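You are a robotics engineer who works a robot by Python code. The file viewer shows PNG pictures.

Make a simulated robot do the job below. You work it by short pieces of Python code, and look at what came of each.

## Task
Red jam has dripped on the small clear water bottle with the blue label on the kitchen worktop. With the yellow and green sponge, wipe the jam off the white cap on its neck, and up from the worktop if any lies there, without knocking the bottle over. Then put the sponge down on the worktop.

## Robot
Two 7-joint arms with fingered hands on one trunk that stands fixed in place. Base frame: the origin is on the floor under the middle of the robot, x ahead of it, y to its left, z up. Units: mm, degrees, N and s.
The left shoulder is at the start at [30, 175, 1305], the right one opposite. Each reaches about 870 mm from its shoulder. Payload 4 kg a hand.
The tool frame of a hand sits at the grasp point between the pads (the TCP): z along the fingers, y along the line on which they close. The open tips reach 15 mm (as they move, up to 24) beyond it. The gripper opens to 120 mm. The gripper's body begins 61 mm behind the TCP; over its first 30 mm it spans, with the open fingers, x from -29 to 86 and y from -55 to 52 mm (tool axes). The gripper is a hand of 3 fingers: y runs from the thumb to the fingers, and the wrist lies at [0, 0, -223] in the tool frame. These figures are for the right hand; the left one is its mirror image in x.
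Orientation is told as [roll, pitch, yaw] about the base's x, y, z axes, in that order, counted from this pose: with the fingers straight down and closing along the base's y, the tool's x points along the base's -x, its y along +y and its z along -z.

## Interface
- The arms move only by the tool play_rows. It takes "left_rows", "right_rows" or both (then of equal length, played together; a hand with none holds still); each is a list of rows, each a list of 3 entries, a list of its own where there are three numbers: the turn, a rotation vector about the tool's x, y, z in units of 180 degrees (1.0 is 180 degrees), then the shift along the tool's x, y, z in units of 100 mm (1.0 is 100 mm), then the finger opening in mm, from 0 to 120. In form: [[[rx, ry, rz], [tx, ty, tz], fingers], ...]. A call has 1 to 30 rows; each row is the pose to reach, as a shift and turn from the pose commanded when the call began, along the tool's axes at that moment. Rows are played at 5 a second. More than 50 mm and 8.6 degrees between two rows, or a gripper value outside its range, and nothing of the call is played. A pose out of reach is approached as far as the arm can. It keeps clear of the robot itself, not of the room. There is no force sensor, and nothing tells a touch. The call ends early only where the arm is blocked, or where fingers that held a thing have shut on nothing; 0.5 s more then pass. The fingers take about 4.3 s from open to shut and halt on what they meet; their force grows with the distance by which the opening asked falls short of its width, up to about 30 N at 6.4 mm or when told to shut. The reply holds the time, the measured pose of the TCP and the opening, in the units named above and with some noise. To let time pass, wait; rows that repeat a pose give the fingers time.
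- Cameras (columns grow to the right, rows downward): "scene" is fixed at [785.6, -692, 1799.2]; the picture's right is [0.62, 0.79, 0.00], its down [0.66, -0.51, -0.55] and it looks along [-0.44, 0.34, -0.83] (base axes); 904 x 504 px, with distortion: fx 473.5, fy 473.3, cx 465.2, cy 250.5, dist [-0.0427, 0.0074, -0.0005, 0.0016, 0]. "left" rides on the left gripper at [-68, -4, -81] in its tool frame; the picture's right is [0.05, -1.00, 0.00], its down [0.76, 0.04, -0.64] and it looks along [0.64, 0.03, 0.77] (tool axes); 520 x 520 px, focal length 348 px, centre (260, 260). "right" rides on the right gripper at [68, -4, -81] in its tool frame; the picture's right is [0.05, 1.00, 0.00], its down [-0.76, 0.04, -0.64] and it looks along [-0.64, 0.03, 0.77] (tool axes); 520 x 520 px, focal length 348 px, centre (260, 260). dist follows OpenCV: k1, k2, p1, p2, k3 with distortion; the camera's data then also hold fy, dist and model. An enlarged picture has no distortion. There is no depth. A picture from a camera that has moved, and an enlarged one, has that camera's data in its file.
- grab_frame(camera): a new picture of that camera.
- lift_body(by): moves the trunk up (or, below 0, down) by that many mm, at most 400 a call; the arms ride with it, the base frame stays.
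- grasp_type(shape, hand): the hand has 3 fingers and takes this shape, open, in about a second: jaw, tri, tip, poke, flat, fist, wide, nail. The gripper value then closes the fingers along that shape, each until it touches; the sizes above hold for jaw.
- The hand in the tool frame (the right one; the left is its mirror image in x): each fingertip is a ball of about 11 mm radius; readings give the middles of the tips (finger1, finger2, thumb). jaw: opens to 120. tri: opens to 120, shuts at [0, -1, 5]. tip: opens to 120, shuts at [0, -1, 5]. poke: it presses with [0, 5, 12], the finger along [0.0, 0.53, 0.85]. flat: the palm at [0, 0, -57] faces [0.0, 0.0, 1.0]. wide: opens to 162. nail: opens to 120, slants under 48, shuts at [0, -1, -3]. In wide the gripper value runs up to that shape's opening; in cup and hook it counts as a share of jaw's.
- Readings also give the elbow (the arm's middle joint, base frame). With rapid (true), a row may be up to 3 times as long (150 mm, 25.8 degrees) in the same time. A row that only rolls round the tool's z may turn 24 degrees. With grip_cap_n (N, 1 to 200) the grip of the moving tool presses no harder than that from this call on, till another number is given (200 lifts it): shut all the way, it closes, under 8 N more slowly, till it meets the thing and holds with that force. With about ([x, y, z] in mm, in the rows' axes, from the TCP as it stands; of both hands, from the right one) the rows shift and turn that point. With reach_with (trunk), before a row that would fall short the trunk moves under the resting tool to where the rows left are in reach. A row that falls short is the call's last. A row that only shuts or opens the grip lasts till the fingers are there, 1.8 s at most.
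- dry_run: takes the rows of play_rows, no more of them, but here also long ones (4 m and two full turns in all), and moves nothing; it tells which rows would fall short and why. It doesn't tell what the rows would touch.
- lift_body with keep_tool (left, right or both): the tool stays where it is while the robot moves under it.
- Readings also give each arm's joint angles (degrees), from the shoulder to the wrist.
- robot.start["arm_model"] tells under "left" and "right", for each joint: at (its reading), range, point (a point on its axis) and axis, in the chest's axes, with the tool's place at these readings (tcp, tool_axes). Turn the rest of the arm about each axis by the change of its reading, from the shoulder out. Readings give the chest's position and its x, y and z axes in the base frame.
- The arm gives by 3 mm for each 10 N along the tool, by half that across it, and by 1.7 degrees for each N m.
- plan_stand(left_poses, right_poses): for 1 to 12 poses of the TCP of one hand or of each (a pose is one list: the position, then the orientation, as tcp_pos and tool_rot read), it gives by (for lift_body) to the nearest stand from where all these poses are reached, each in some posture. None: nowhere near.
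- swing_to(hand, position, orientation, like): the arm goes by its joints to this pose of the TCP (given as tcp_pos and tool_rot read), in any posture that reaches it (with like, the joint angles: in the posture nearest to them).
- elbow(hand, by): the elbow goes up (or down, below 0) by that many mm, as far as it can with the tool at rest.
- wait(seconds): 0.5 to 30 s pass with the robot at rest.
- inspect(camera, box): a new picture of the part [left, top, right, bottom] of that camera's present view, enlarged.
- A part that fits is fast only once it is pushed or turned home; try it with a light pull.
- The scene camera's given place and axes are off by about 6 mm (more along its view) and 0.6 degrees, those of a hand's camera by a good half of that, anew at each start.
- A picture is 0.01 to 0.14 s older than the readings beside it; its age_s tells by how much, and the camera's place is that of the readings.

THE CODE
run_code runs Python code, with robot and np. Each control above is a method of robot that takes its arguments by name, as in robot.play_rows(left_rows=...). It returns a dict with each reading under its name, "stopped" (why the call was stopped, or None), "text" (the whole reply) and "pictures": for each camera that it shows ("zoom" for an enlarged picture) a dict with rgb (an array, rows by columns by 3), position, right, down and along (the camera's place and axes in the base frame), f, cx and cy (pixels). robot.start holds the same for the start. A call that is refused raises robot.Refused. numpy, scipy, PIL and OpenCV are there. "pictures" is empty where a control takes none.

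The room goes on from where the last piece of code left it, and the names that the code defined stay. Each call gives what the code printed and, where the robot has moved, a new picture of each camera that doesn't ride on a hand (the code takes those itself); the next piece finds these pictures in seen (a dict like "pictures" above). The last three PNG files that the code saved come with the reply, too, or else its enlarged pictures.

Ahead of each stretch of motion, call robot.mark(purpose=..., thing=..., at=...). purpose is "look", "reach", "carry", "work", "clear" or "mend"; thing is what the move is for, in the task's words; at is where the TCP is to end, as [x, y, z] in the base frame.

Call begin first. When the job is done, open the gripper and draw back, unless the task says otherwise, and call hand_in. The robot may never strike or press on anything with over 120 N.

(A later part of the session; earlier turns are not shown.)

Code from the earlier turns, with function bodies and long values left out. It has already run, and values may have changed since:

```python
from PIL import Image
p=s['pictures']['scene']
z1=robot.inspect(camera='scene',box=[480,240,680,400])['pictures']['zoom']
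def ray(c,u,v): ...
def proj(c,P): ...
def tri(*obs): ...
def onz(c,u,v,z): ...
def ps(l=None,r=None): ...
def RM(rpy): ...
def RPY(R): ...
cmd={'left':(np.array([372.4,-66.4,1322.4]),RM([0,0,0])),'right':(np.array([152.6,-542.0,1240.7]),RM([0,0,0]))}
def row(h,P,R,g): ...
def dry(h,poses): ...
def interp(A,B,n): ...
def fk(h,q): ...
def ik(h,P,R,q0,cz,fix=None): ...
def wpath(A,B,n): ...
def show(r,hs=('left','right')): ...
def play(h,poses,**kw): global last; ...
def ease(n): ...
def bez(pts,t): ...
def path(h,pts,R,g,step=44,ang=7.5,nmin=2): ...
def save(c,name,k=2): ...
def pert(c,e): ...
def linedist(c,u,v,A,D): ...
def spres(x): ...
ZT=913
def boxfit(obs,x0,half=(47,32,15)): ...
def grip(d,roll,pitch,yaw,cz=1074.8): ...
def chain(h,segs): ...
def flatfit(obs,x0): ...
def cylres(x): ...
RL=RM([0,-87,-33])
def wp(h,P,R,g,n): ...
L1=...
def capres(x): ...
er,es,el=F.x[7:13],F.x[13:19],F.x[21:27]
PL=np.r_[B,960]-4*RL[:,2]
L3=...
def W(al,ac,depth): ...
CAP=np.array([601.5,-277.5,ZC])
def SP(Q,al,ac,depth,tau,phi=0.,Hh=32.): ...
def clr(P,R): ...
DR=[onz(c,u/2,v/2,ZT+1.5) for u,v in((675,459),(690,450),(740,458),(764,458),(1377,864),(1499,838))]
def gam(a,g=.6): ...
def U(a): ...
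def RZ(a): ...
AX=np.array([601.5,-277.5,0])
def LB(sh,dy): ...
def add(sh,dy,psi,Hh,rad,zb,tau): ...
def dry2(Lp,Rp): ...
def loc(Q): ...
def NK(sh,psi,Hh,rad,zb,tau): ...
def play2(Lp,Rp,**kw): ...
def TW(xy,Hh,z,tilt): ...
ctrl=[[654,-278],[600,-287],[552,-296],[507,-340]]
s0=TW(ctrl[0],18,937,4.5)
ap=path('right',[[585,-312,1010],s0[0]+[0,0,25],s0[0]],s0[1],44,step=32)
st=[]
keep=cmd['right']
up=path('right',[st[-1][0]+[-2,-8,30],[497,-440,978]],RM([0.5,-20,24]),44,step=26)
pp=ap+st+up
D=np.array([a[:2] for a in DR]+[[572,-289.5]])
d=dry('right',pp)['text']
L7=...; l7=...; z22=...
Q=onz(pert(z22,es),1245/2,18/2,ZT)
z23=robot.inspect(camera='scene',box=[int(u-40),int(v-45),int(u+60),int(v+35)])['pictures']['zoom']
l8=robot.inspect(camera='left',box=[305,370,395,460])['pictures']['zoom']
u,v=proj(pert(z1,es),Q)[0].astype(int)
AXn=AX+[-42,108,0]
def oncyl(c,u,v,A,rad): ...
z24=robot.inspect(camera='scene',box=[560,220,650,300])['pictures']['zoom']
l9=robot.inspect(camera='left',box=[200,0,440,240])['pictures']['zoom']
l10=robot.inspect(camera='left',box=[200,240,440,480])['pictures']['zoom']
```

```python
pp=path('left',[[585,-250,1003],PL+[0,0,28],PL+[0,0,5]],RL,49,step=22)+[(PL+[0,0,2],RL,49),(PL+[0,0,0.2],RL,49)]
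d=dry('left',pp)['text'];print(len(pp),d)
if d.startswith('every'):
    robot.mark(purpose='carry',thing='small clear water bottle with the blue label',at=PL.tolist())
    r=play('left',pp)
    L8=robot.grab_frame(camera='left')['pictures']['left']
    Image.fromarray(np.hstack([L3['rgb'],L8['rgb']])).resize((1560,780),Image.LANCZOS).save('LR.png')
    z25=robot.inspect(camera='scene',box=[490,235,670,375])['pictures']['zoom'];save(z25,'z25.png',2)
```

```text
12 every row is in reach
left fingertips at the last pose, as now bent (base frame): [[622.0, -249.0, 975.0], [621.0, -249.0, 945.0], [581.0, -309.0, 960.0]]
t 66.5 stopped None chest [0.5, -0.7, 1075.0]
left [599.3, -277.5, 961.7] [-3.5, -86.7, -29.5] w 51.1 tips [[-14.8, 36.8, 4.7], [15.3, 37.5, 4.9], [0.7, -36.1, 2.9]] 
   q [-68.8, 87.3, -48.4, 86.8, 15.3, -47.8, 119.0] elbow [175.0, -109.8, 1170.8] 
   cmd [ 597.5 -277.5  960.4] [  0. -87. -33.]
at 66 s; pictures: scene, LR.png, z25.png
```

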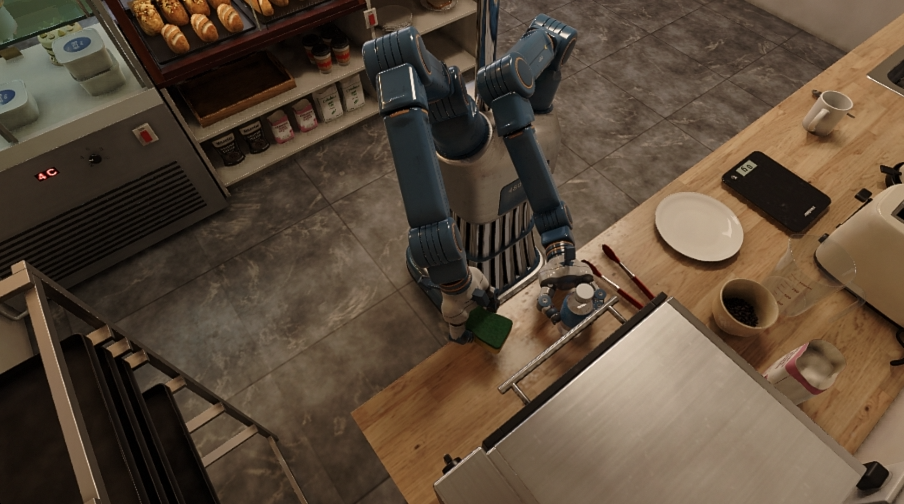

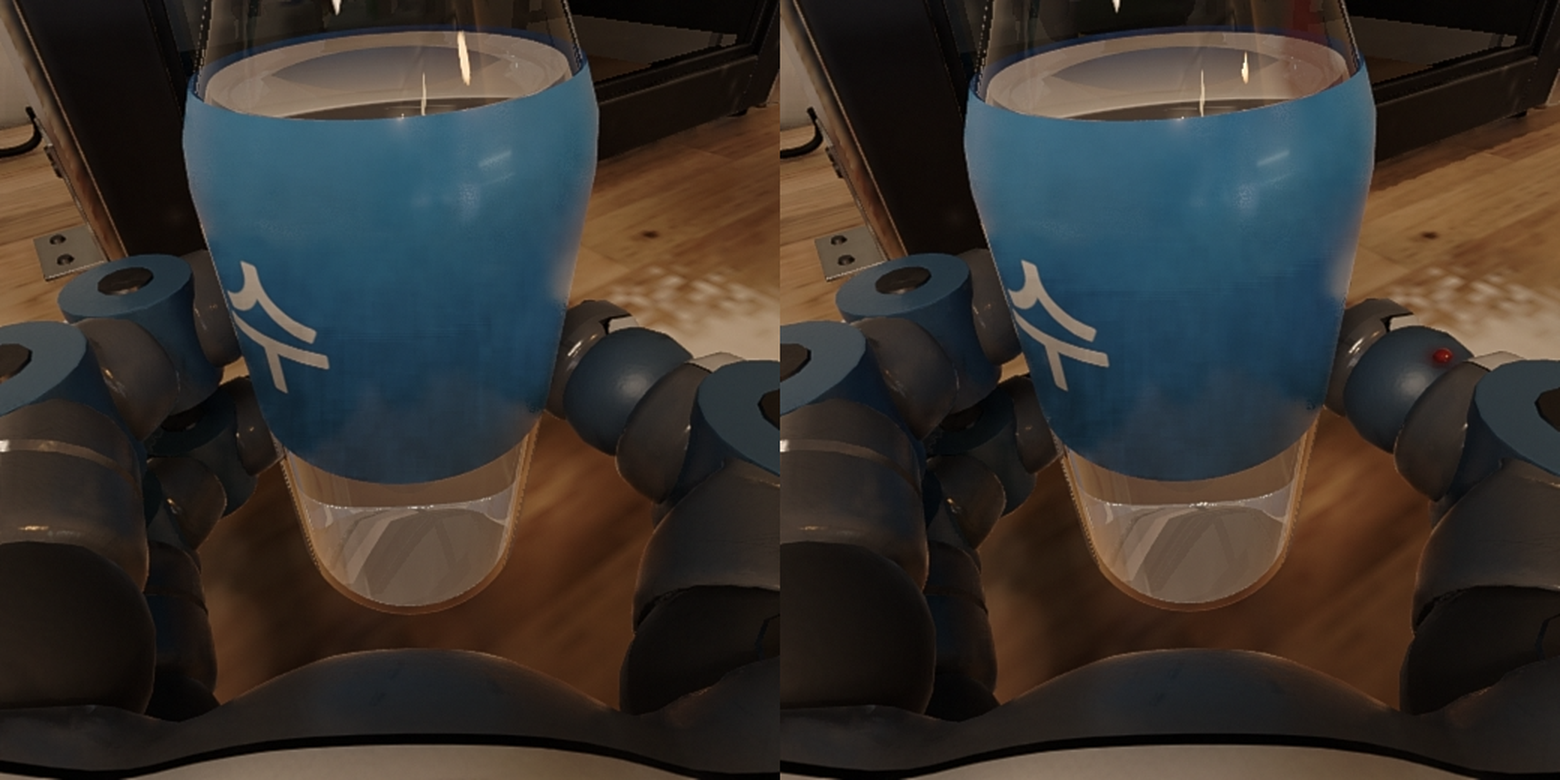

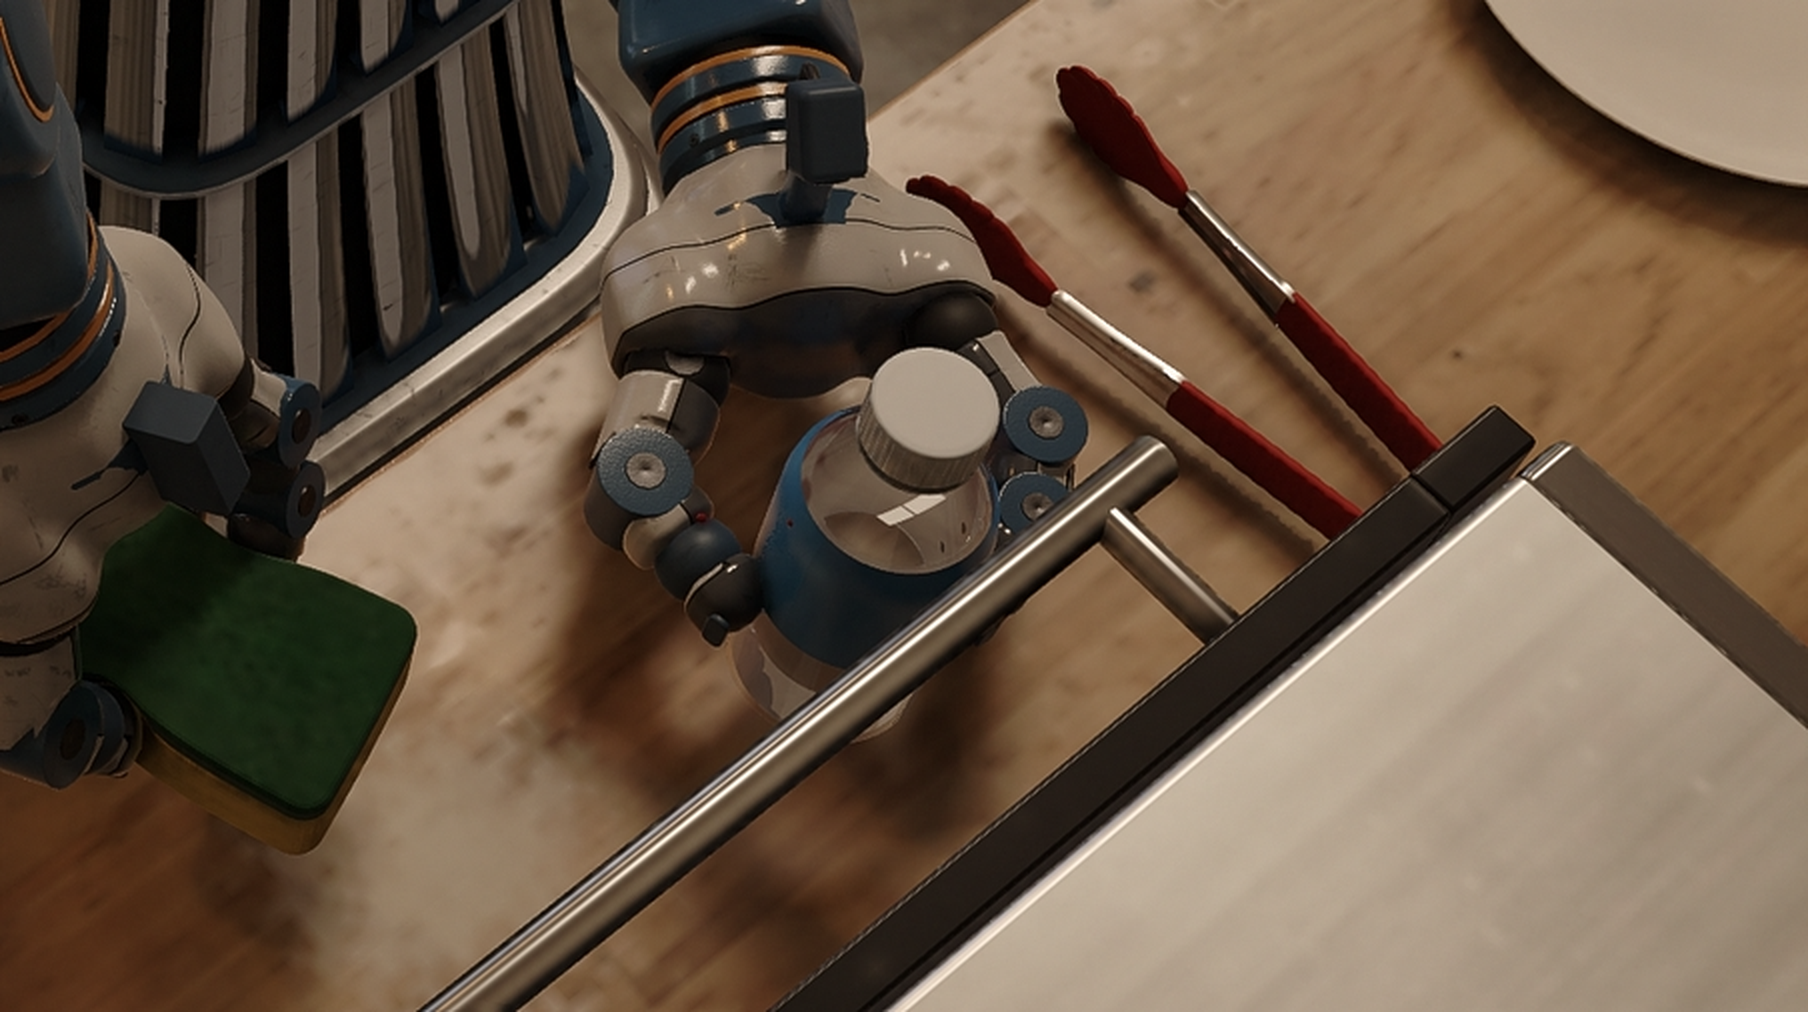

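```python
Pc=cmd['left'][0]
PV2=np.array([520,-212,1060.]);RV2=RM([0,-76,-36])
Prest=np.array([440,-10,1090.]);Rrest=RM([0,-45,-20])
pp=[(Pc,RL,86)]+path('left',[[548,-245,972],PV2],RV2,86,step=25)
keep=cmd['left'];cmd['left']=(PV2,RV2);p3=wp('left',Prest,Rrest,86,9);cmd['left']=keep
d=dry('left',pp)['text'];print(len(pp),d);print(dry('left',pp+p3)['text'])
if d.startswith('every'):
    robot.mark(purpose='clear',thing='small clear water bottle with the blue label',at=PV2.tolist())
    r=play('left',pp)
    L9=robot.grab_frame(camera='left')['pictures']['left'];save(L9,'L9.png')
    u,v=proj(L9,CAP-[0,0,25])[0]
    l11=robot.inspect(camera='left',box=[int(u-65),int(v-65),int(u+65),int(v+65)])['pictures']['zoom'];save(l11,'l11.png')
    z26=robot.inspect(camera='scene',box=[530,250,640,340])['pictures']['zoom']
    Image.fromarray(gam(z26['rgb'],.7)).resize((1808,1012),Image.LANCZOS).save('c.png')
```

```text
9 every row is in reach
left fingertips at the last pose, as now bent (base frame): [[549.0, -187.0, 1073.0], [543.0, -183.0, 1044.0], [501.0, -243.0, 1059.0]]
every row is in reach
left fingertips at the last pose, as now bent (base frame): [[466.0, 20.0, 1097.0], [446.0, 27.0, 1076.0], [430.0, -45.0, 1088.0]]
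t 69.8 stopped None chest [0.5, -0.5, 1075.3]
left [520.0, -211.6, 1060.0] [0.4, -76.1, -36.2] w 86.4 tips [[-14.4, 53.8, 5.1], [15.3, 53.2, 5.2], [-0.7, -55.4, 3.8]] 
   q [-79.3, 59.3, -52.1, 113.9, -8.6, -41.3, 123.4] elbow [113.5, -42.0, 1316.2] 
   cmd [ 520. -212. 1060.] [ -0. -76. -36.]
at 70 s; pictures: scene, L9.png, l11.png, c.png
```

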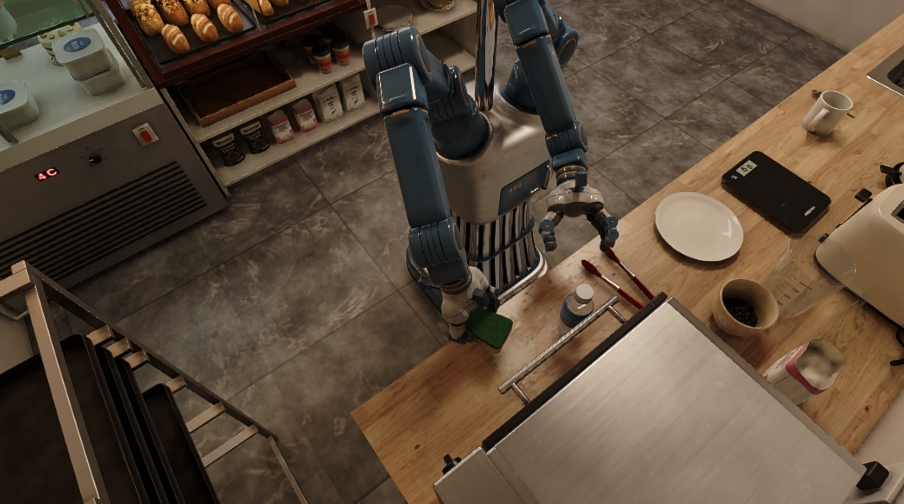

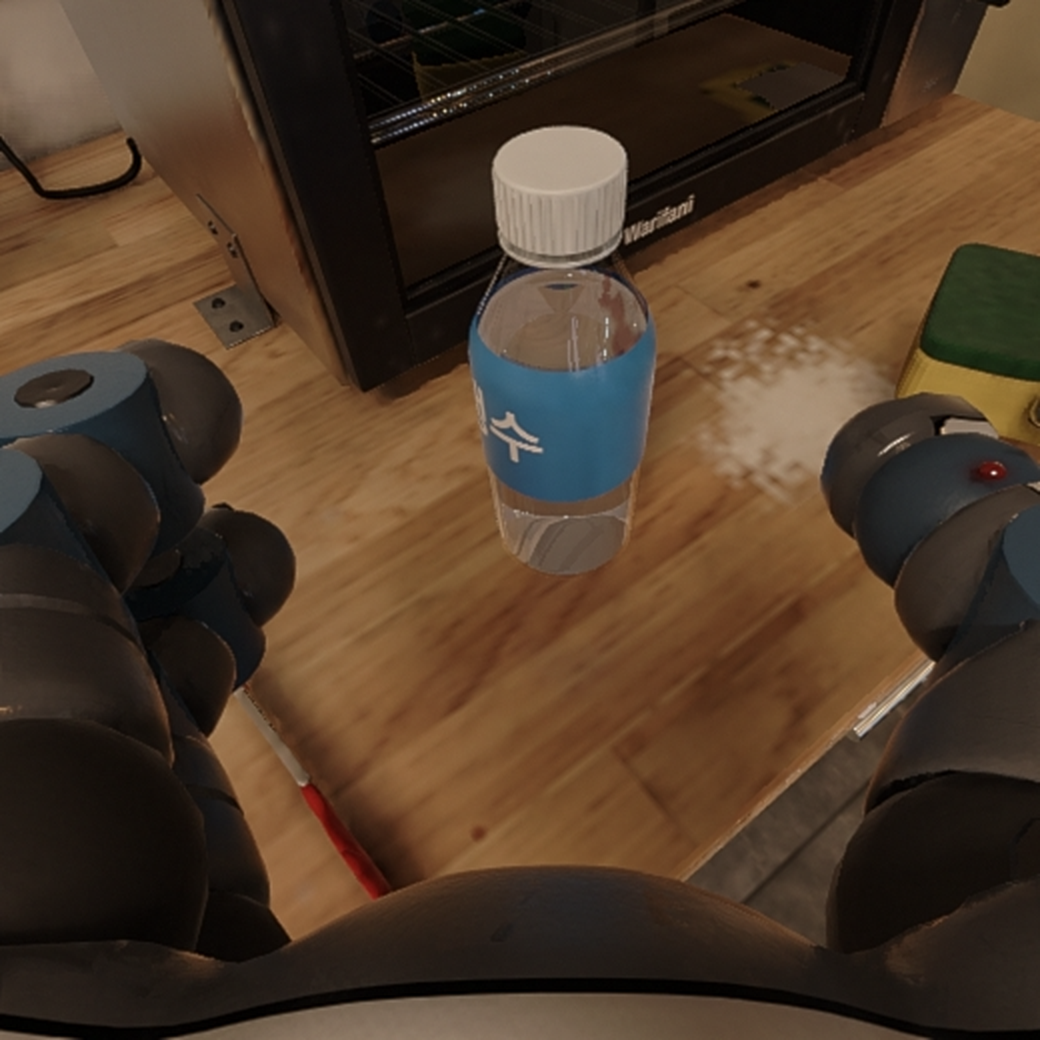

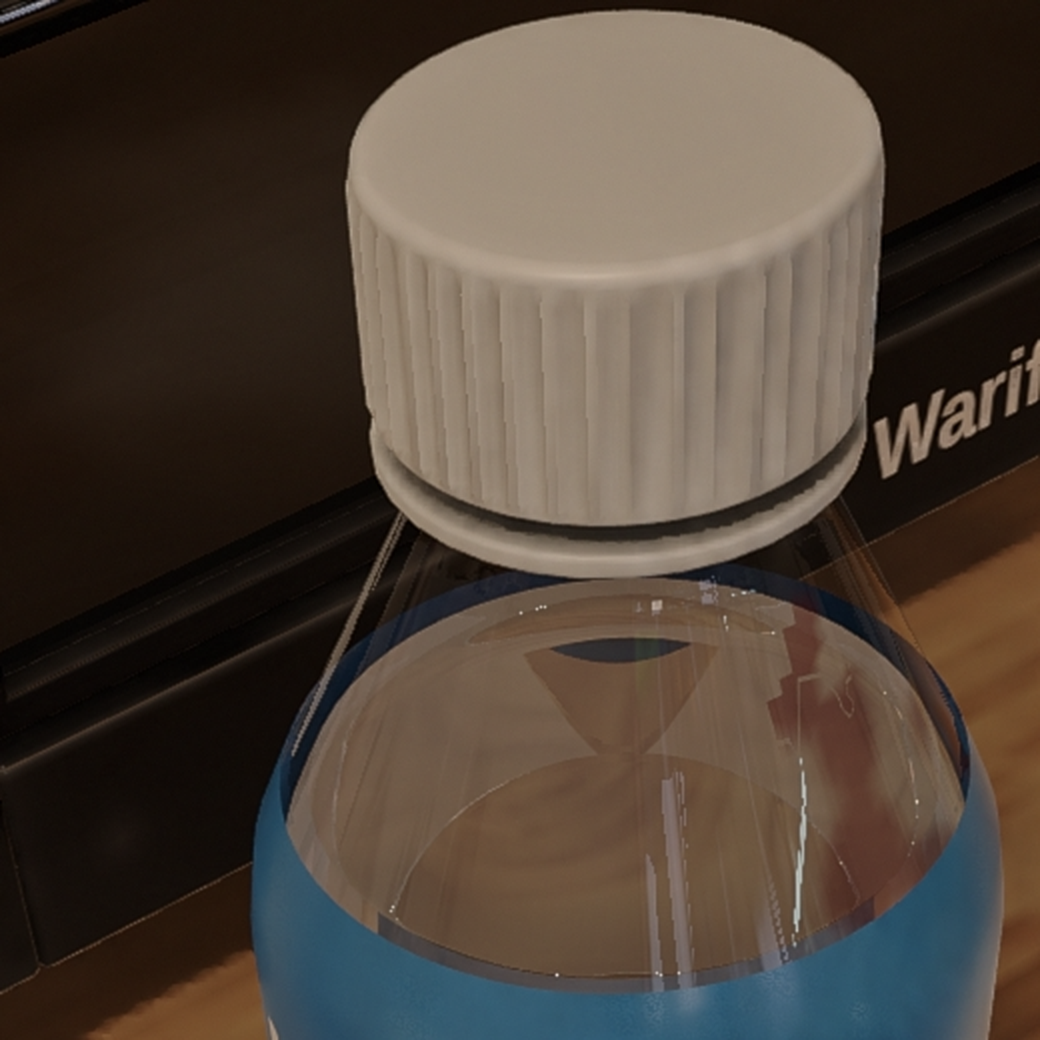

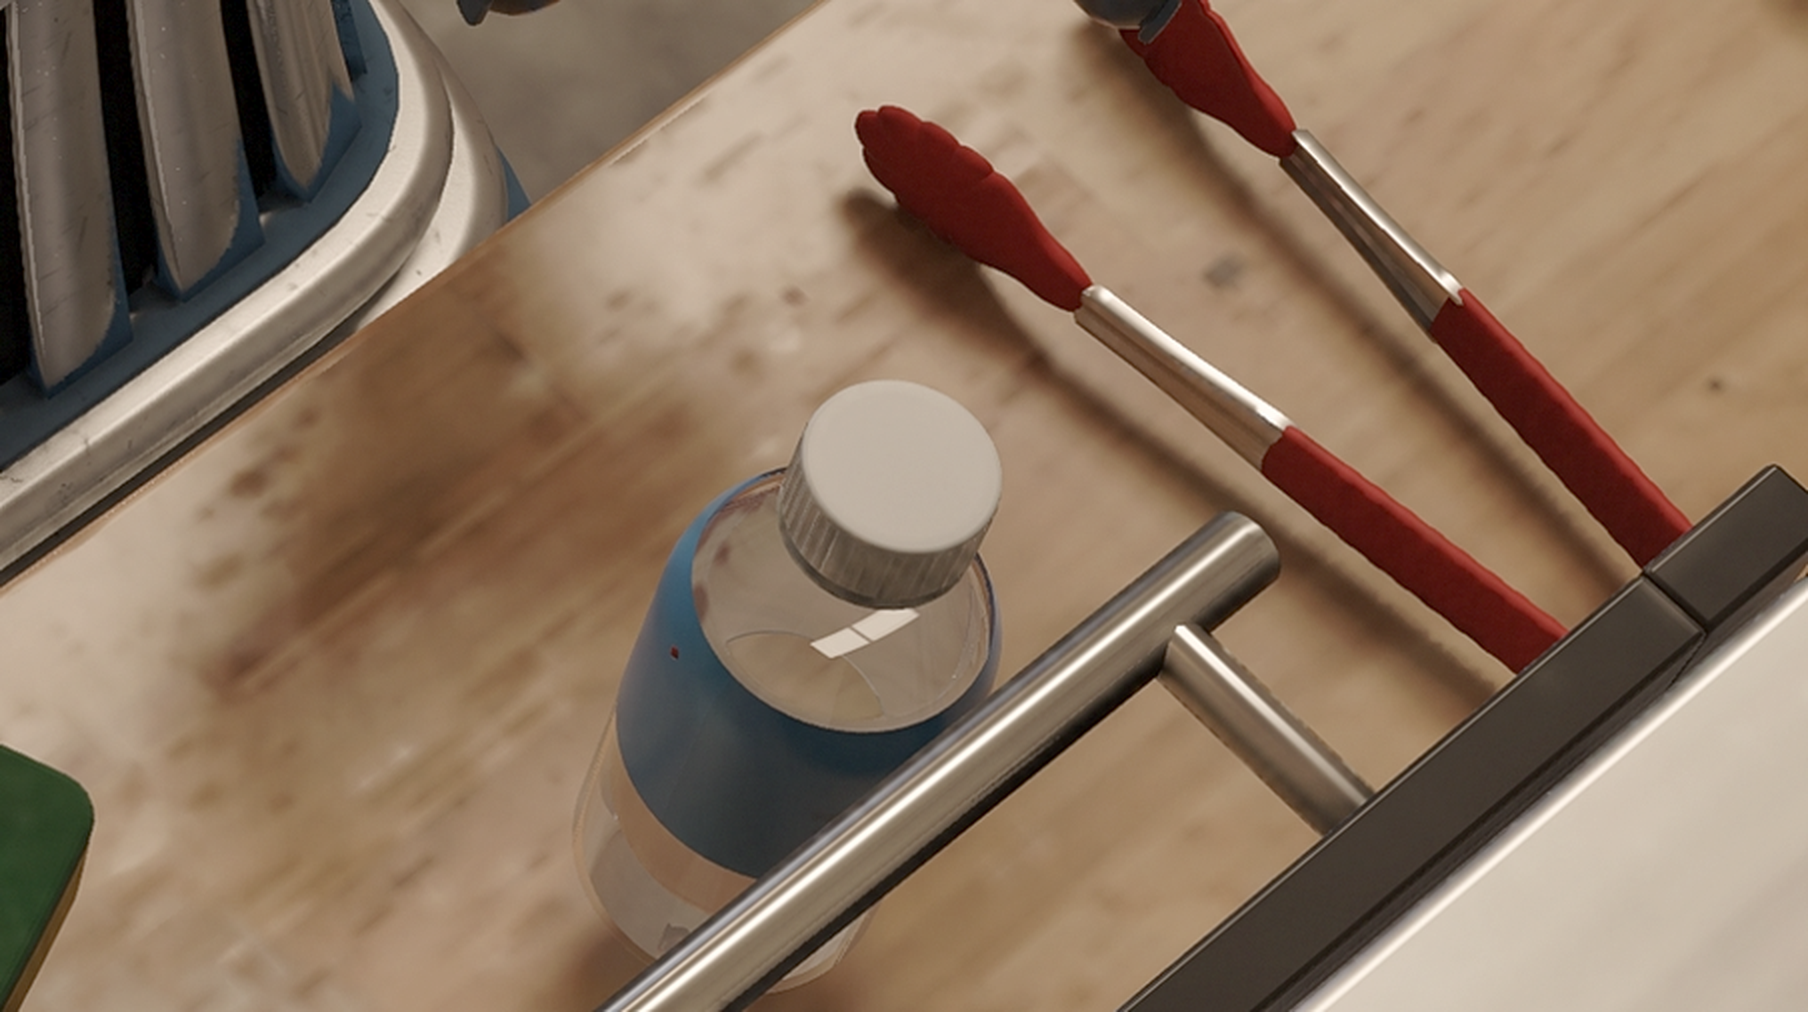

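```python
SPOT=(onz(pert(L9,el),478/2,833/2,ZT)+onz(pert(z26,es),794/2,294/2,ZT))/2;print('spot',SPOT)
print('tongs head edge',[onz(pert(z26,es),u/2,v/2,z) for u,v,z in((900,205,914),(985,265,918),(860,150,922))],[onz(pert(L9,el),u/2,v/2,925) for u,v in((350,835),(390,885))])
def TS(x,y,z,tilt=5.5,Hh=35): return (np.array([x,y,z],float),RM([0.5,-20+tilt,Hh]),44)
s0=TS(483,-226,938)
ap=path('right',[[450,-380,985],[455,-222,975],s0[0]],s0[1],44,step=36)
st=[TS(x,y,935.8) for x,y in((488,-224.5),(496,-224),(504,-224),(508,-224),(504,-224),(496,-224),(488,-224.5))]+[TS(481,-227,938)]
keep=cmd['right'];cmd['right']=st[-1][:2]
up=path('right',[[455,-232,975],[450,-380,985],[505,-470,978]],RM([0.5,-20,14]),44,step=38);cmd['right']=keep
pp=ap+st+up
outl=np.array([[57.5+7*np.cos(a),23.2+7*np.sin(a)] for a in np.linspace(0,np.pi/2,5)]+[[57.5+7*np.cos(a),-27+7*np.sin(a)] for a in np.linspace(-np.pi/2,0,5)]+[[64.5,y] for y in(-15,0,15)]+[[x,-34] for x in(20,35,50)]+[[0,-82],[10,-60]])
for P,R,g in pp:
    h_=RPY(R)[2];X=P[:2]+outl[:,:1]*U(h_)[:2]+outl[:,1:]*U(h_+90)[:2]
    print(P,'bottle gap',round(np.linalg.norm(X-CAP[:2],axis=1).min()-28),'max y',round(X[:,1].max()),'spot',round((SPOT-P)@U(h_)),round((SPOT-P)@U(h_+90)))
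robot.mark(purpose='clear',thing='small clear water bottle with the blue label',at=Prest.tolist())
r=play('left',wp('left',Prest,Rrest,86,9))
d=dry('right',pp)['text'];print(len(pp),d)
```

```text
spot [ 525.1 -184.2  913. ]
tongs head edge [array([ 524.1, -154.1,  914. ]), array([ 544.8, -153.4,  918. ]), array([ 512.8, -156. ,  922. ])] [array([ 544.9, -152.8,  925. ]), array([ 526. , -155.7,  925. ])]
[ 490.7 -430.9  978.9] bottle gap 93 max y -379 spot 134 210
[ 482.2 -414.5  979.8] bottle gap 85 max y -362 spot 137 190
[ 473.7 -390.5  980.1] bottle gap 74 max y -337 spot 138 162
[ 466.8 -360.1  979.1] bottle gap 65 max y -306 spot 133 129
[ 462.7 -326.1  976.5] bottle gap 53 max y -271 spot 123 94
[ 461.9 -292.6  972. ] bottle gap 42 max y -237 spot 109 62
[ 464.1 -264.   965.7] bottle gap 42 max y -207 spot 94 36
[ 468.5 -243.2  958.2] bottle gap 47 max y -186 spot 80 19
[ 473.9 -231.1  950.2] bottle gap 51 max y -173 spot 69 11
[ 479.2 -226.5  943. ] bottle gap 50 max y -168 spot 62 9
[ 483. -226.  938.] bottle gap 45 max y -167 spot 58 10
[ 488.  -224.5  935.8] bottle gap 40 max y -166 spot 54 12
[ 496.  -224.   935.8] bottle gap 32 max y -165 spot 47 16
[ 504.  -224.   935.8] bottle gap 24 max y -165 spot 40 20
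[ 508.  -224.   935.8] bottle gap 20 max y -165 spot 37 23
[ 504.  -224.   935.8] bottle gap 24 max y -165 spot 40 20
[ 496.  -224.   935.8] bottle gap 32 max y -165 spot 47 16
[ 488.  -224.5  935.8] bottle gap 40 max y -166 spot 54 12
[ 481. -227.  938.] bottle gap 47 max y -168 spot 61 10
[ 477.5 -228.6  943. ] bottle gap 50 max y -170 spot 64 10
[ 472.6 -234.7  950.2] bottle gap 48 max y -177 spot 71 14
[ 467.6 -247.9  958.2] bottle gap 44 max y -192 spot 82 26
[ 463.7 -269.7  965.7] bottle gap 40 max y -215 spot 95 46
[ 462.2 -299.5  972. ] bottle gap 44 max y -247 spot 107 76
[ 463.9 -334.7  976.5] bottle gap 56 max y -284 spot 116 114
[ 469.2 -371.5  979.1] bottle gap 66 max y -322 spot 119 155
[ 477.5 -406.2  980.1] bottle gap 82 max y -359 spot 116 195
[ 487.7 -435.4  979.8] bottle gap 101 max y -390 spot 107 230
[ 497.6 -457.   978.9] bottle gap 117 max y -413 spot 97 256
[ 505. -470.  978.] bottle gap 128 max y -427 spot 89 272
t 72.1 stopped None chest [0.6, -0.5, 1075.3]
left [440.3, -9.5, 1090.9] [-0.1, -44.9, -20.0] w 86.4 tips [[-14.4, 53.8, 5.1], [15.3, 53.2, 5.2], [-0.7, -55.4, 3.8]] 
   q [-94.8, 20.6, -68.8, 129.2, -23.1, 8.1, 117.8] elbow [51.4, 156.8, 1409.2] 
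   cmd [ 440.  -10. 1090.] [  0. -45. -20.]
30 every row is in reach
right fingertips at the last pose, as now bent (base frame): [[485.0, -440.0, 968.0], [512.0, -433.0, 979.0], [514.0, -504.0, 974.0]]
at 72 s; pictures: scene
```

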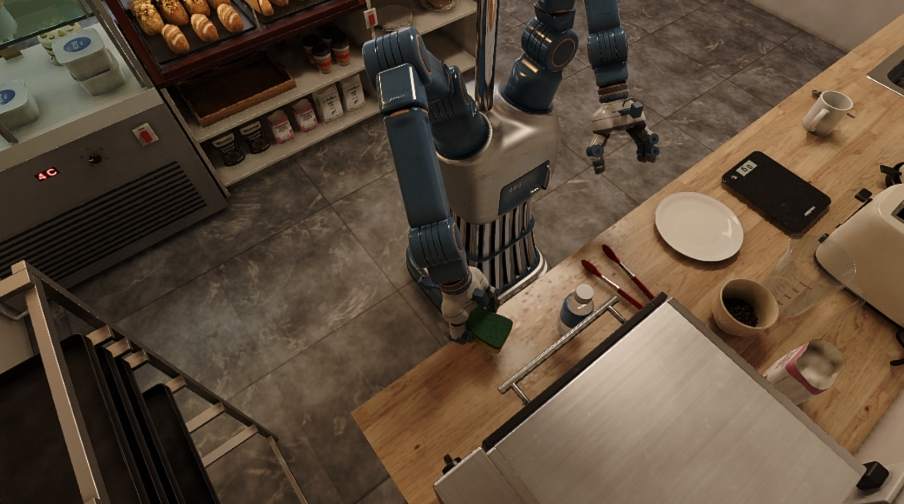

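```python
def TS(x,y,z,tilt=5.5,Hh=35): return (np.array([x,y,z],float),RM([-2,-20+tilt,Hh]),44)
s0=TS(483,-224.5,938)
ap=path('right',[[450,-380,985],[455,-221,975],s0[0]],s0[1],44,step=40)
st=[TS(x,y,935.8) for x,y in((488,-223),(496,-222.5),(504,-222.5),(508,-222.5),(504,-222.5),(496,-222.5),(488,-223))]+[TS(481,-226,938)]
keep=cmd['right'];cmd['right']=st[-1][:2]
up=path('right',[[464,-238,962],[464,-300,972]],RM([0.5,-18,28]),44,step=28);cmd['right']=keep
pp=ap+st+up
d=dry('right',pp)['text'];print(len(pp),d)
if d.startswith('every'):
    robot.mark(purpose='work',thing='jam on the worktop',at=pp[-1][0].tolist())
    r=play('right',pp)
    z27=robot.inspect(camera='scene',box=[530,250,640,340])['pictures']['zoom']
    Image.fromarray(gam(z27['rgb'],.7)).resize((1808,1012),Image.LANCZOS).save('c.png')
    z28=robot.inspect(camera='scene',box=[430,300,600,410])['pictures']['zoom']
    Image.fromarray(gam(z28['rgb'],.7)).resize((1808,1012),Image.LANCZOS).save('b.png')
    L10=robot.grab_frame(camera='left')['pictures']['left']
    R14=robot.grab_frame(camera='right')['pictures']['right']
    Image.fromarray(np.hstack([L10['rgb'],R14['rgb']])).resize((1560,780),Image.LANCZOS).save('LR.png')
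```

```text
23 every row is in reach
right fingertips at the last pose, as now bent (base frame): [[436.0, -276.0, 962.0], [461.0, -263.0, 972.0], [481.0, -330.0, 968.0]]
t 77.2 stopped None chest [0.3, -0.6, 1075.3]
right [465.1, -300.7, 971.5] [0.3, -18.0, 28.0] w 44.0 tips [[14.0, 33.8, 5.9], [-15.1, 33.7, 4.9], [-0.5, -34.7, 4.2]] 
   q [19.7, 15.3, 3.6, 111.4, -11.6, 35.8, -129.0] elbow [146.1, -316.7, 1356.6] 
   cmd [ 464. -300.  972.] [  0.5 -18.   28. ]
at 77 s; pictures: scene, c.png, b.png, LR.png
```

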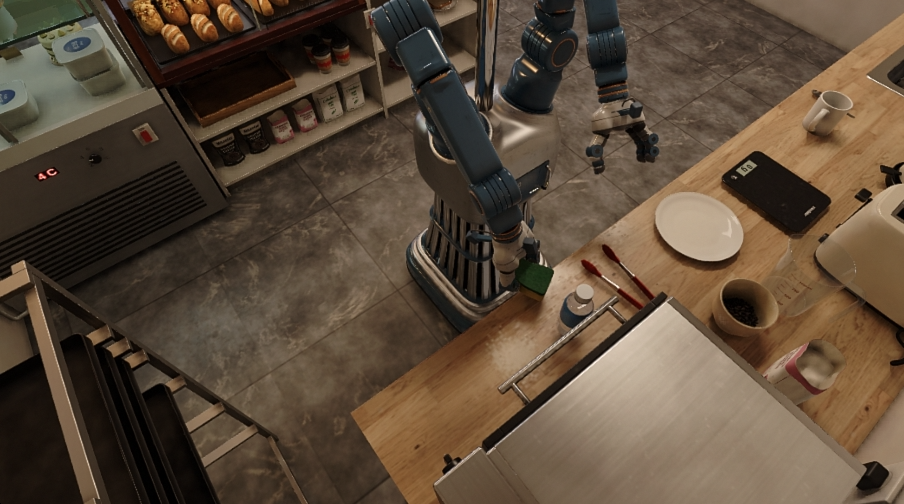

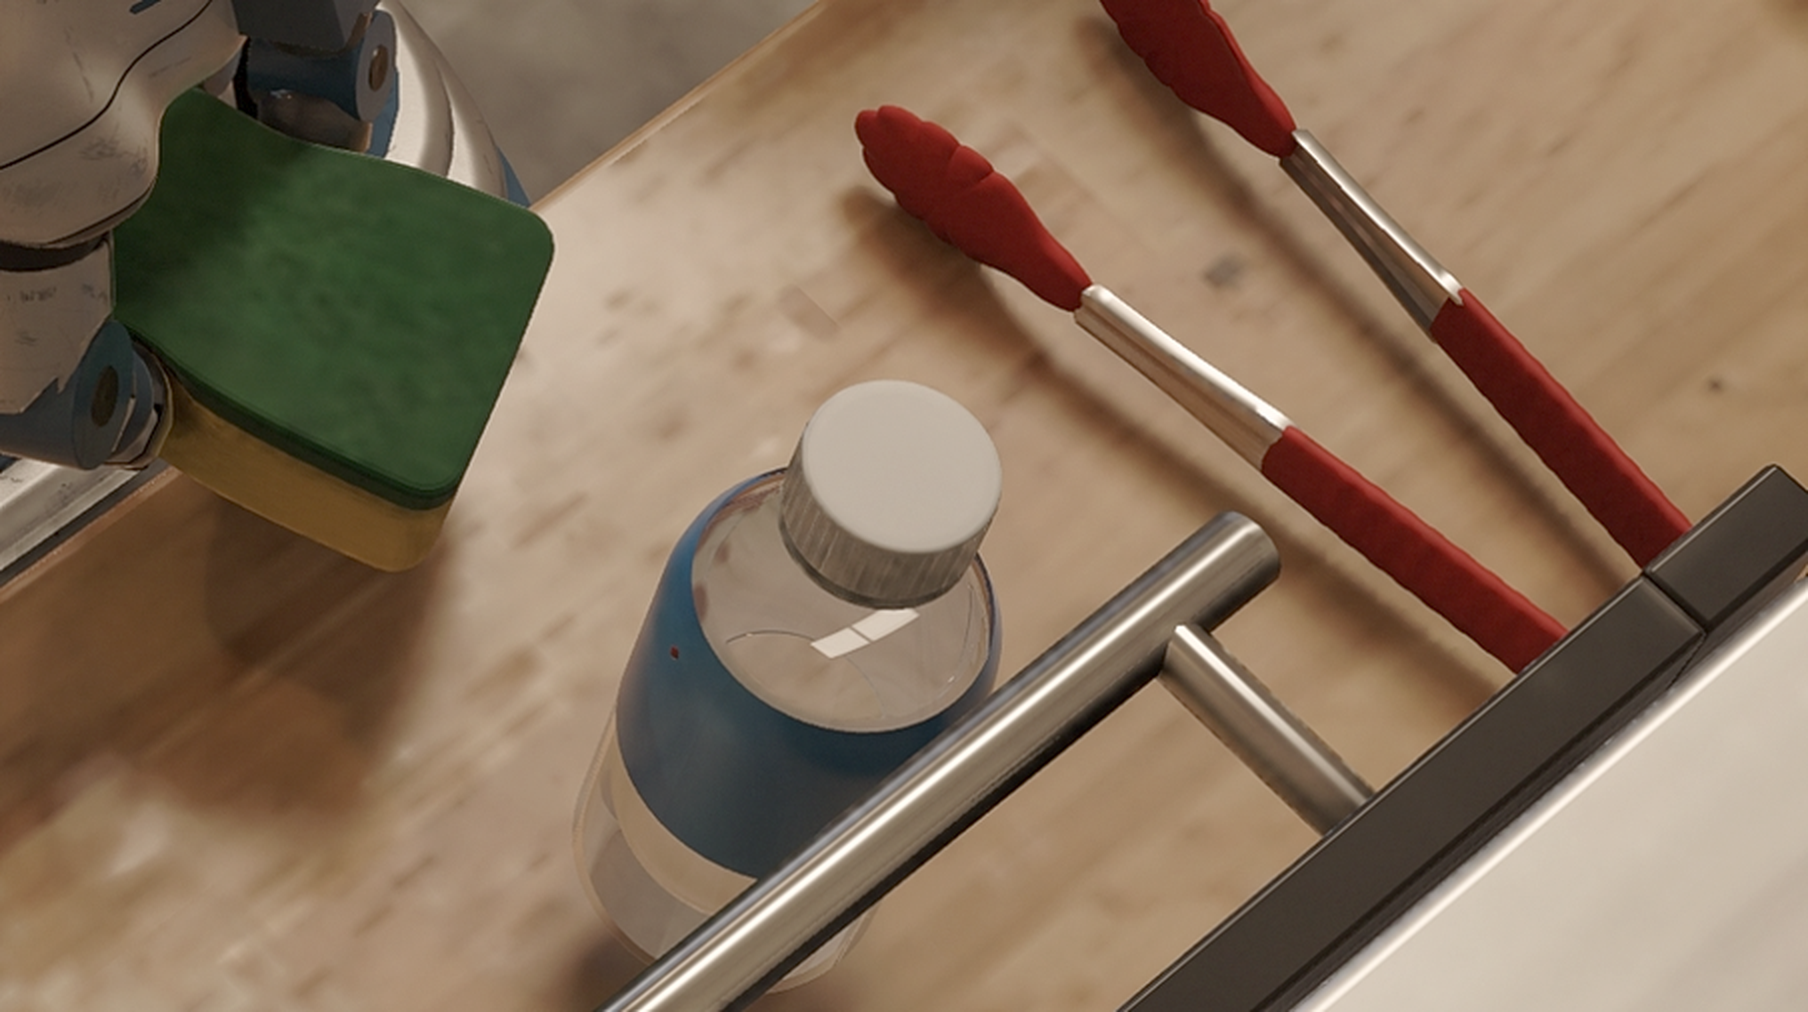

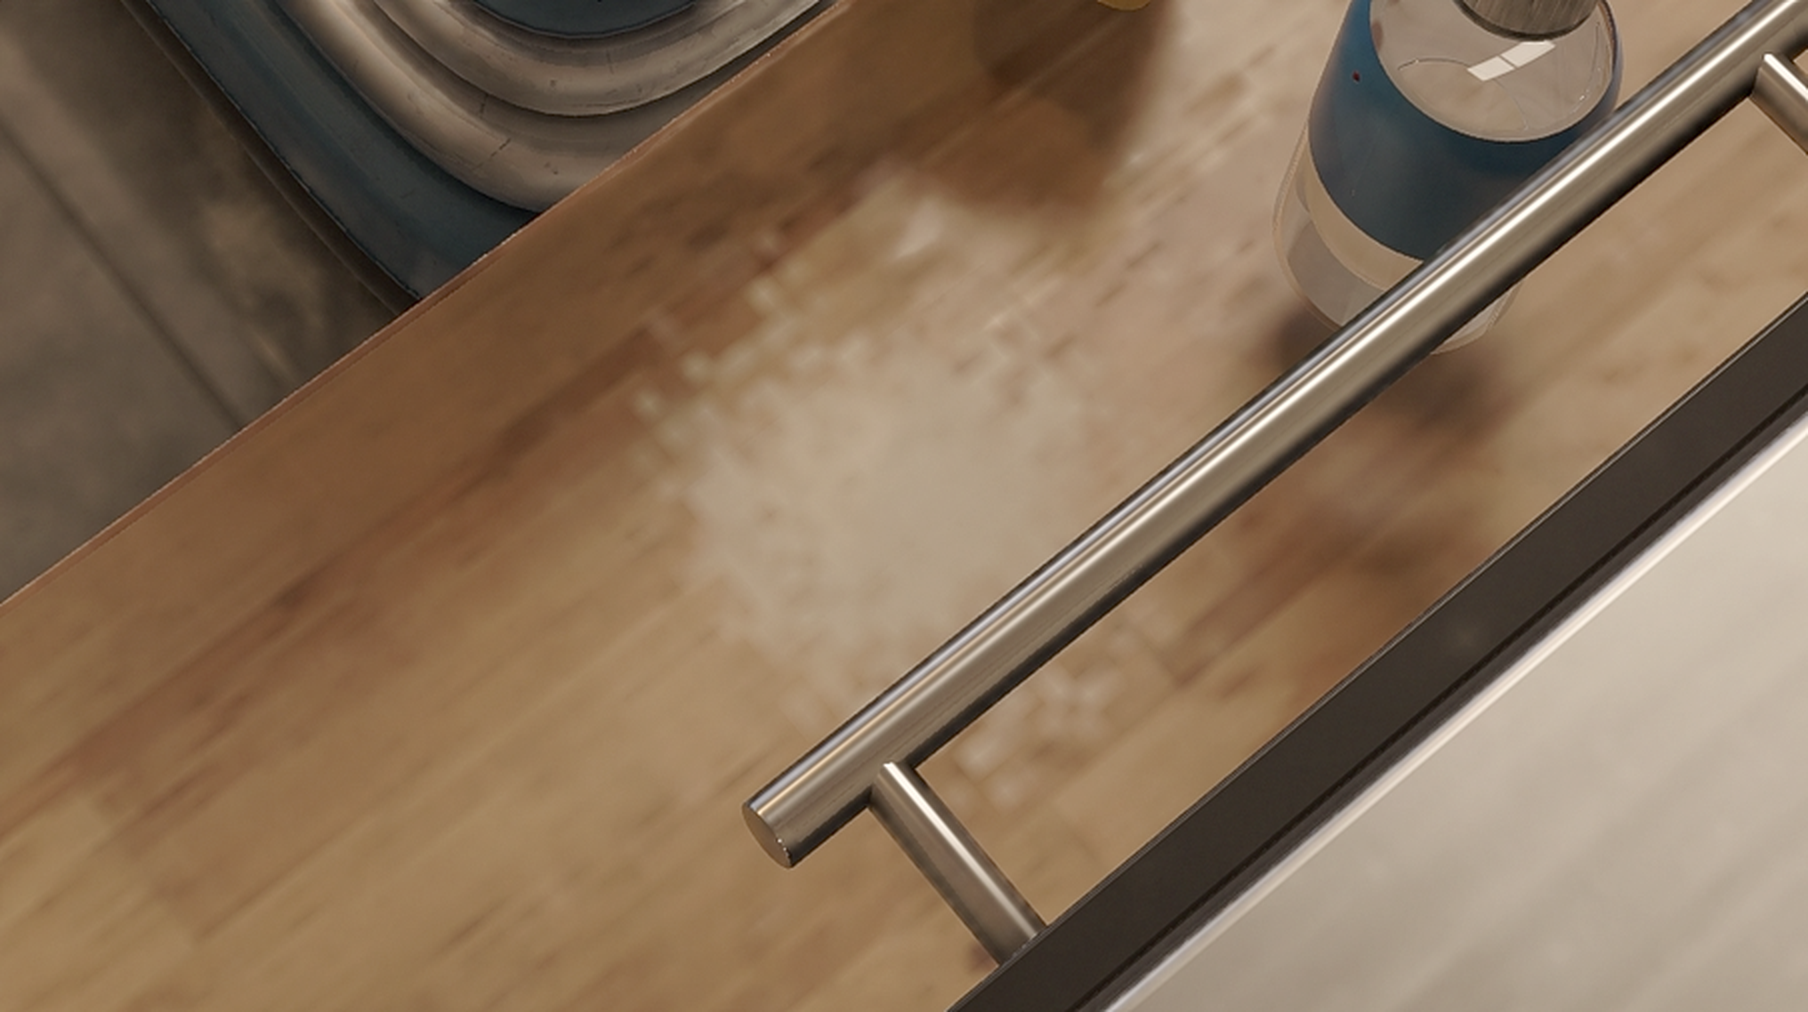

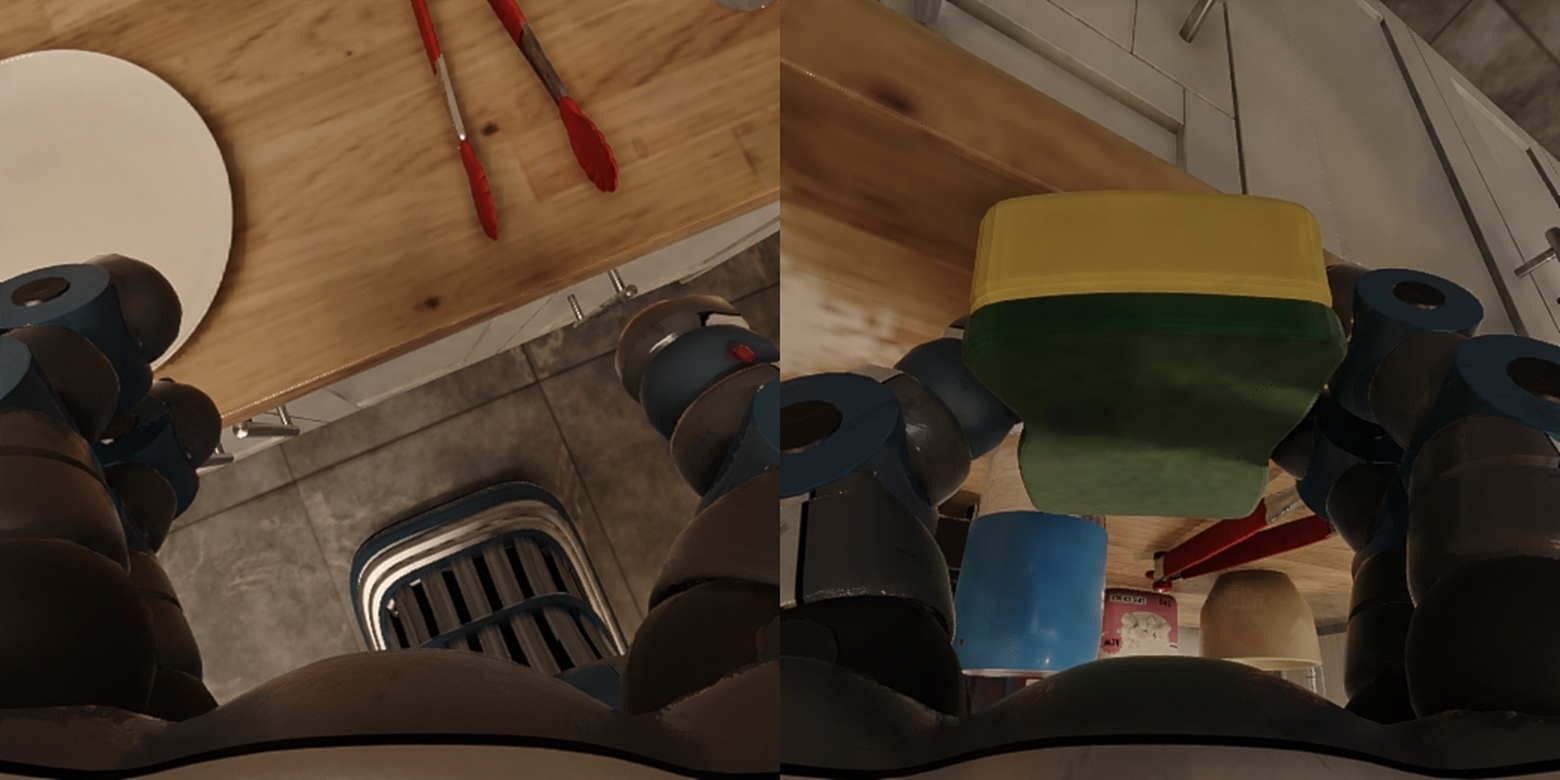

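```python
u,v=proj(pert(L10,el),SPOT)[0];print(u,v)
l12=robot.inspect(camera='left',box=[int(u-70),max(0,int(v-70)),min(520,int(u+70)),int(v+70)])['pictures']['zoom'];save(l12,'a.png')
print(proj(pert(l12,el),SPOT)*2)
```

```text
432.00160127744255 105.10897635211921
[[519.8 520.9]]
at 77 s; pictures: a.png
```

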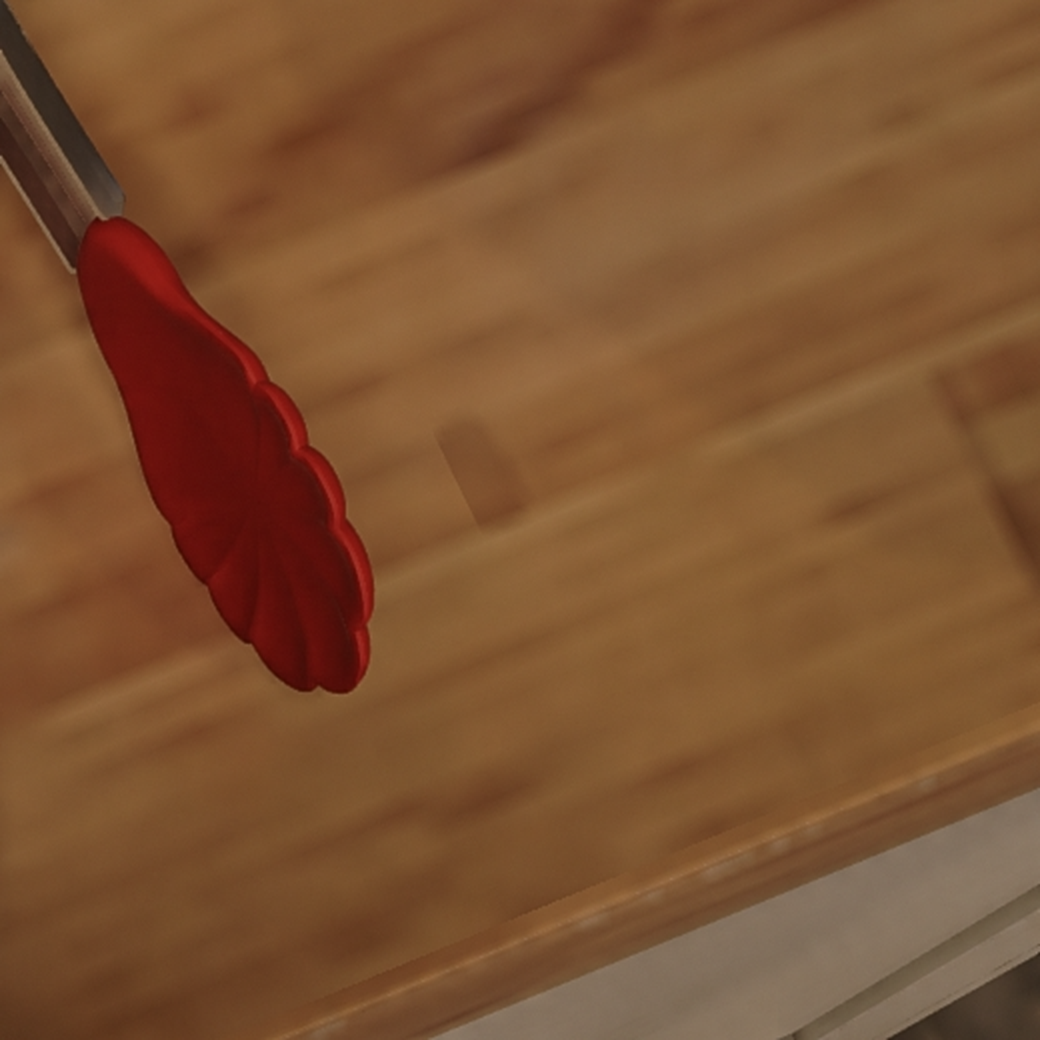

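```python
def TS(x,y,z,tilt=5.5,Hh=35): return (np.array([x,y,z],float),RM([-1,-20+tilt,Hh]),44)
s0=TS(507,-219.5,937.5)
ap=path('right',[[466,-232,972],[503,-221,962],s0[0]],s0[1],44,step=24)
st=[TS(*(np.array([507,-219.5])-k*U(35)[:2]),934.8) for k in (1,6,12,18,24,30,37)]
keep=cmd['right'];cmd['right']=st[-1][:2]
Pd=np.array([562,-548,935.4]);Rd=RM([0.5,-20,-2])
up=path('right',[[452,-262,985],[455,-440,985],Pd+[-5,0,50],Pd+[0,0,4]],Rd,44,step=44)+[(Pd,Rd,44)];cmd['right']=keep
gaps=[]
for P,R,g in ap+st+up:
    h_=RPY(R)[2];X=P[:2]+outl[:,:1]*U(h_)[:2]+outl[:,1:]*U(h_+90)[:2]
    gaps.append(np.linalg.norm(X-CAP[:2],axis=1).min()-28)
    print(P,'gap',round(gaps[-1]),'max y',round(X[:,1].max()),'spot',round((SPOT+[5,0,0]-P)@U(h_)),round((SPOT+[5,0,0]-P)@U(h_+90)))
d=dry('right',ap+st)['text'];d2=dry('right',(st+up))['text'];print(len(ap+st),len(up),d,d2)
if d.startswith('every') and d2.startswith('every') and min(gaps)>15:
    robot.mark(purpose='work',thing='jam on the worktop',at=st[-1][0].tolist())
    r=play('right',ap+st)
    if not r['stopped']:
        robot.mark(purpose='carry',thing='yellow and green sponge',at=Pd.tolist())
        r=play('right',up)
    l13=robot.inspect(camera='left',box=[362,35,502,175])['pictures']['zoom'];save(l13,'a.png')
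    z29=robot.inspect(camera='scene',box=[490,255,630,360])['pictures']['zoom']
    Image.fromarray(gam(z29['rgb'],.7)).resize((1808,1012),Image.LANCZOS).save('c.png')
    R15=robot.grab_frame(camera='right')['pictures']['right'];save(R15,'R15.png',1)
```

```text
[ 465.2 -283.7  971.8] gap 38 max y -229 spot 105 56
[ 470.1 -261.7  970.4] gap 36 max y -206 spot 91 38
[ 479.2 -242.2  966.8] gap 37 max y -186 spot 73 24
[ 490.4 -229.2  960.5] gap 39 max y -172 spot 58 17
[ 499.9 -222.6  952.1] gap 30 max y -165 spot 46 15
[ 505.3 -220.1  943.5] gap 23 max y -162 spot 41 16
[ 507.  -219.5  937.5] gap 20 max y -161 spot 39 16
[ 506.2 -220.1  934.8] gap 21 max y -161 spot 40 16
[ 502.1 -222.9  934.8] gap 26 max y -164 spot 45 16
[ 497.2 -226.4  934.8] gap 32 max y -168 spot 51 16
[ 492.3 -229.8  934.8] gap 37 max y -171 spot 57 16
[ 487.3 -233.3  934.8] gap 41 max y -174 spot 63 16
[ 482.4 -236.7  934.8] gap 42 max y -178 spot 69 16
[ 476.7 -240.7  934.8] gap 43 max y -182 spot 76 16
[ 473.5 -244.7  941.4] gap 43 max y -187 spot 81 19
[ 469.6 -254.4  950. ] gap 40 max y -197 spot 88 28
[ 466.4 -272.2  959. ] gap 38 max y -217 spot 99 45
[ 465.5 -299.1  967.1] gap 40 max y -246 spot 109 74
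[ 468.3 -334.1  973.5] gap 52 max y -283 spot 116 113
[ 475.8 -374.6  977.6] gap 62 max y -326 spot 117 160
[ 487.8 -416.8  979.1] gap 85 max y -371 spot 107 211
[ 503.2 -456.6  978.1] gap 116 max y -414 spot 88 259
[ 519.9 -490.5  974.6] gap 148 max y -451 spot 62 300
[ 535.6 -516.4  968.9] gap 175 max y -480 spot 33 331
[ 548.2 -533.7  961.5] gap 194 max y -500 spot 5 350
[ 556.5 -543.3  953.3] gap 207 max y -512 spot -19 360
[ 560.7 -547.2  945.4] gap 213 max y -518 spot -35 363
[ 562.  -548.   939.4] gap 215 max y -520 spot -45 362
[ 562.  -548.   935.4] gap 215 max y -520 spot -45 362
14 15 every row is in reach
right fingertips at the last pose, as now bent (base frame): [[446.0, -220.0, 925.0], [470.0, -204.0, 933.0], [497.0, -269.0, 932.0]] every row is in reach
right fingertips at the last pose, as now bent (base frame): [[551.0, -514.0, 925.0], [578.0, -515.0, 936.0], [562.0, -583.0, 932.0]]
t 80.4 stopped None chest [0.2, -0.6, 1075.2]
right [477.6, -240.8, 934.8] [-0.9, -14.5, 35.0] w 44.0 tips [[14.0, 33.8, 5.9], [-15.1, 33.7, 4.9], [-0.5, -34.7, 4.2]] 
   q [9.5, 22.3, 0.6, 112.3, -19.4, 32.4, -120.7] elbow [187.9, -299.7, 1342.1] 
   cmd [ 476.7 -240.7  934.8] [ -1.  -14.5  35. ]
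t 83.8 stopped None chest [0.4, -0.6, 1075.2]
right [560.8, -548.4, 935.6] [0.2, -20.1, -2.0] w 44.0 tips [[14.0, 33.8, 5.9], [-15.1, 33.7, 4.9], [-0.5, -34.7, 4.2]] 
   q [33.7, 42.4, -3.6, 59.6, -1.8, 49.9, -126.6] elbow [234.5, -383.8, 1232.9] 
   cmd [ 562.  -548.   935.4] [  0.5 -20.   -2. ]
at 84 s; pictures: scene, a.png, c.png, R15.png
```

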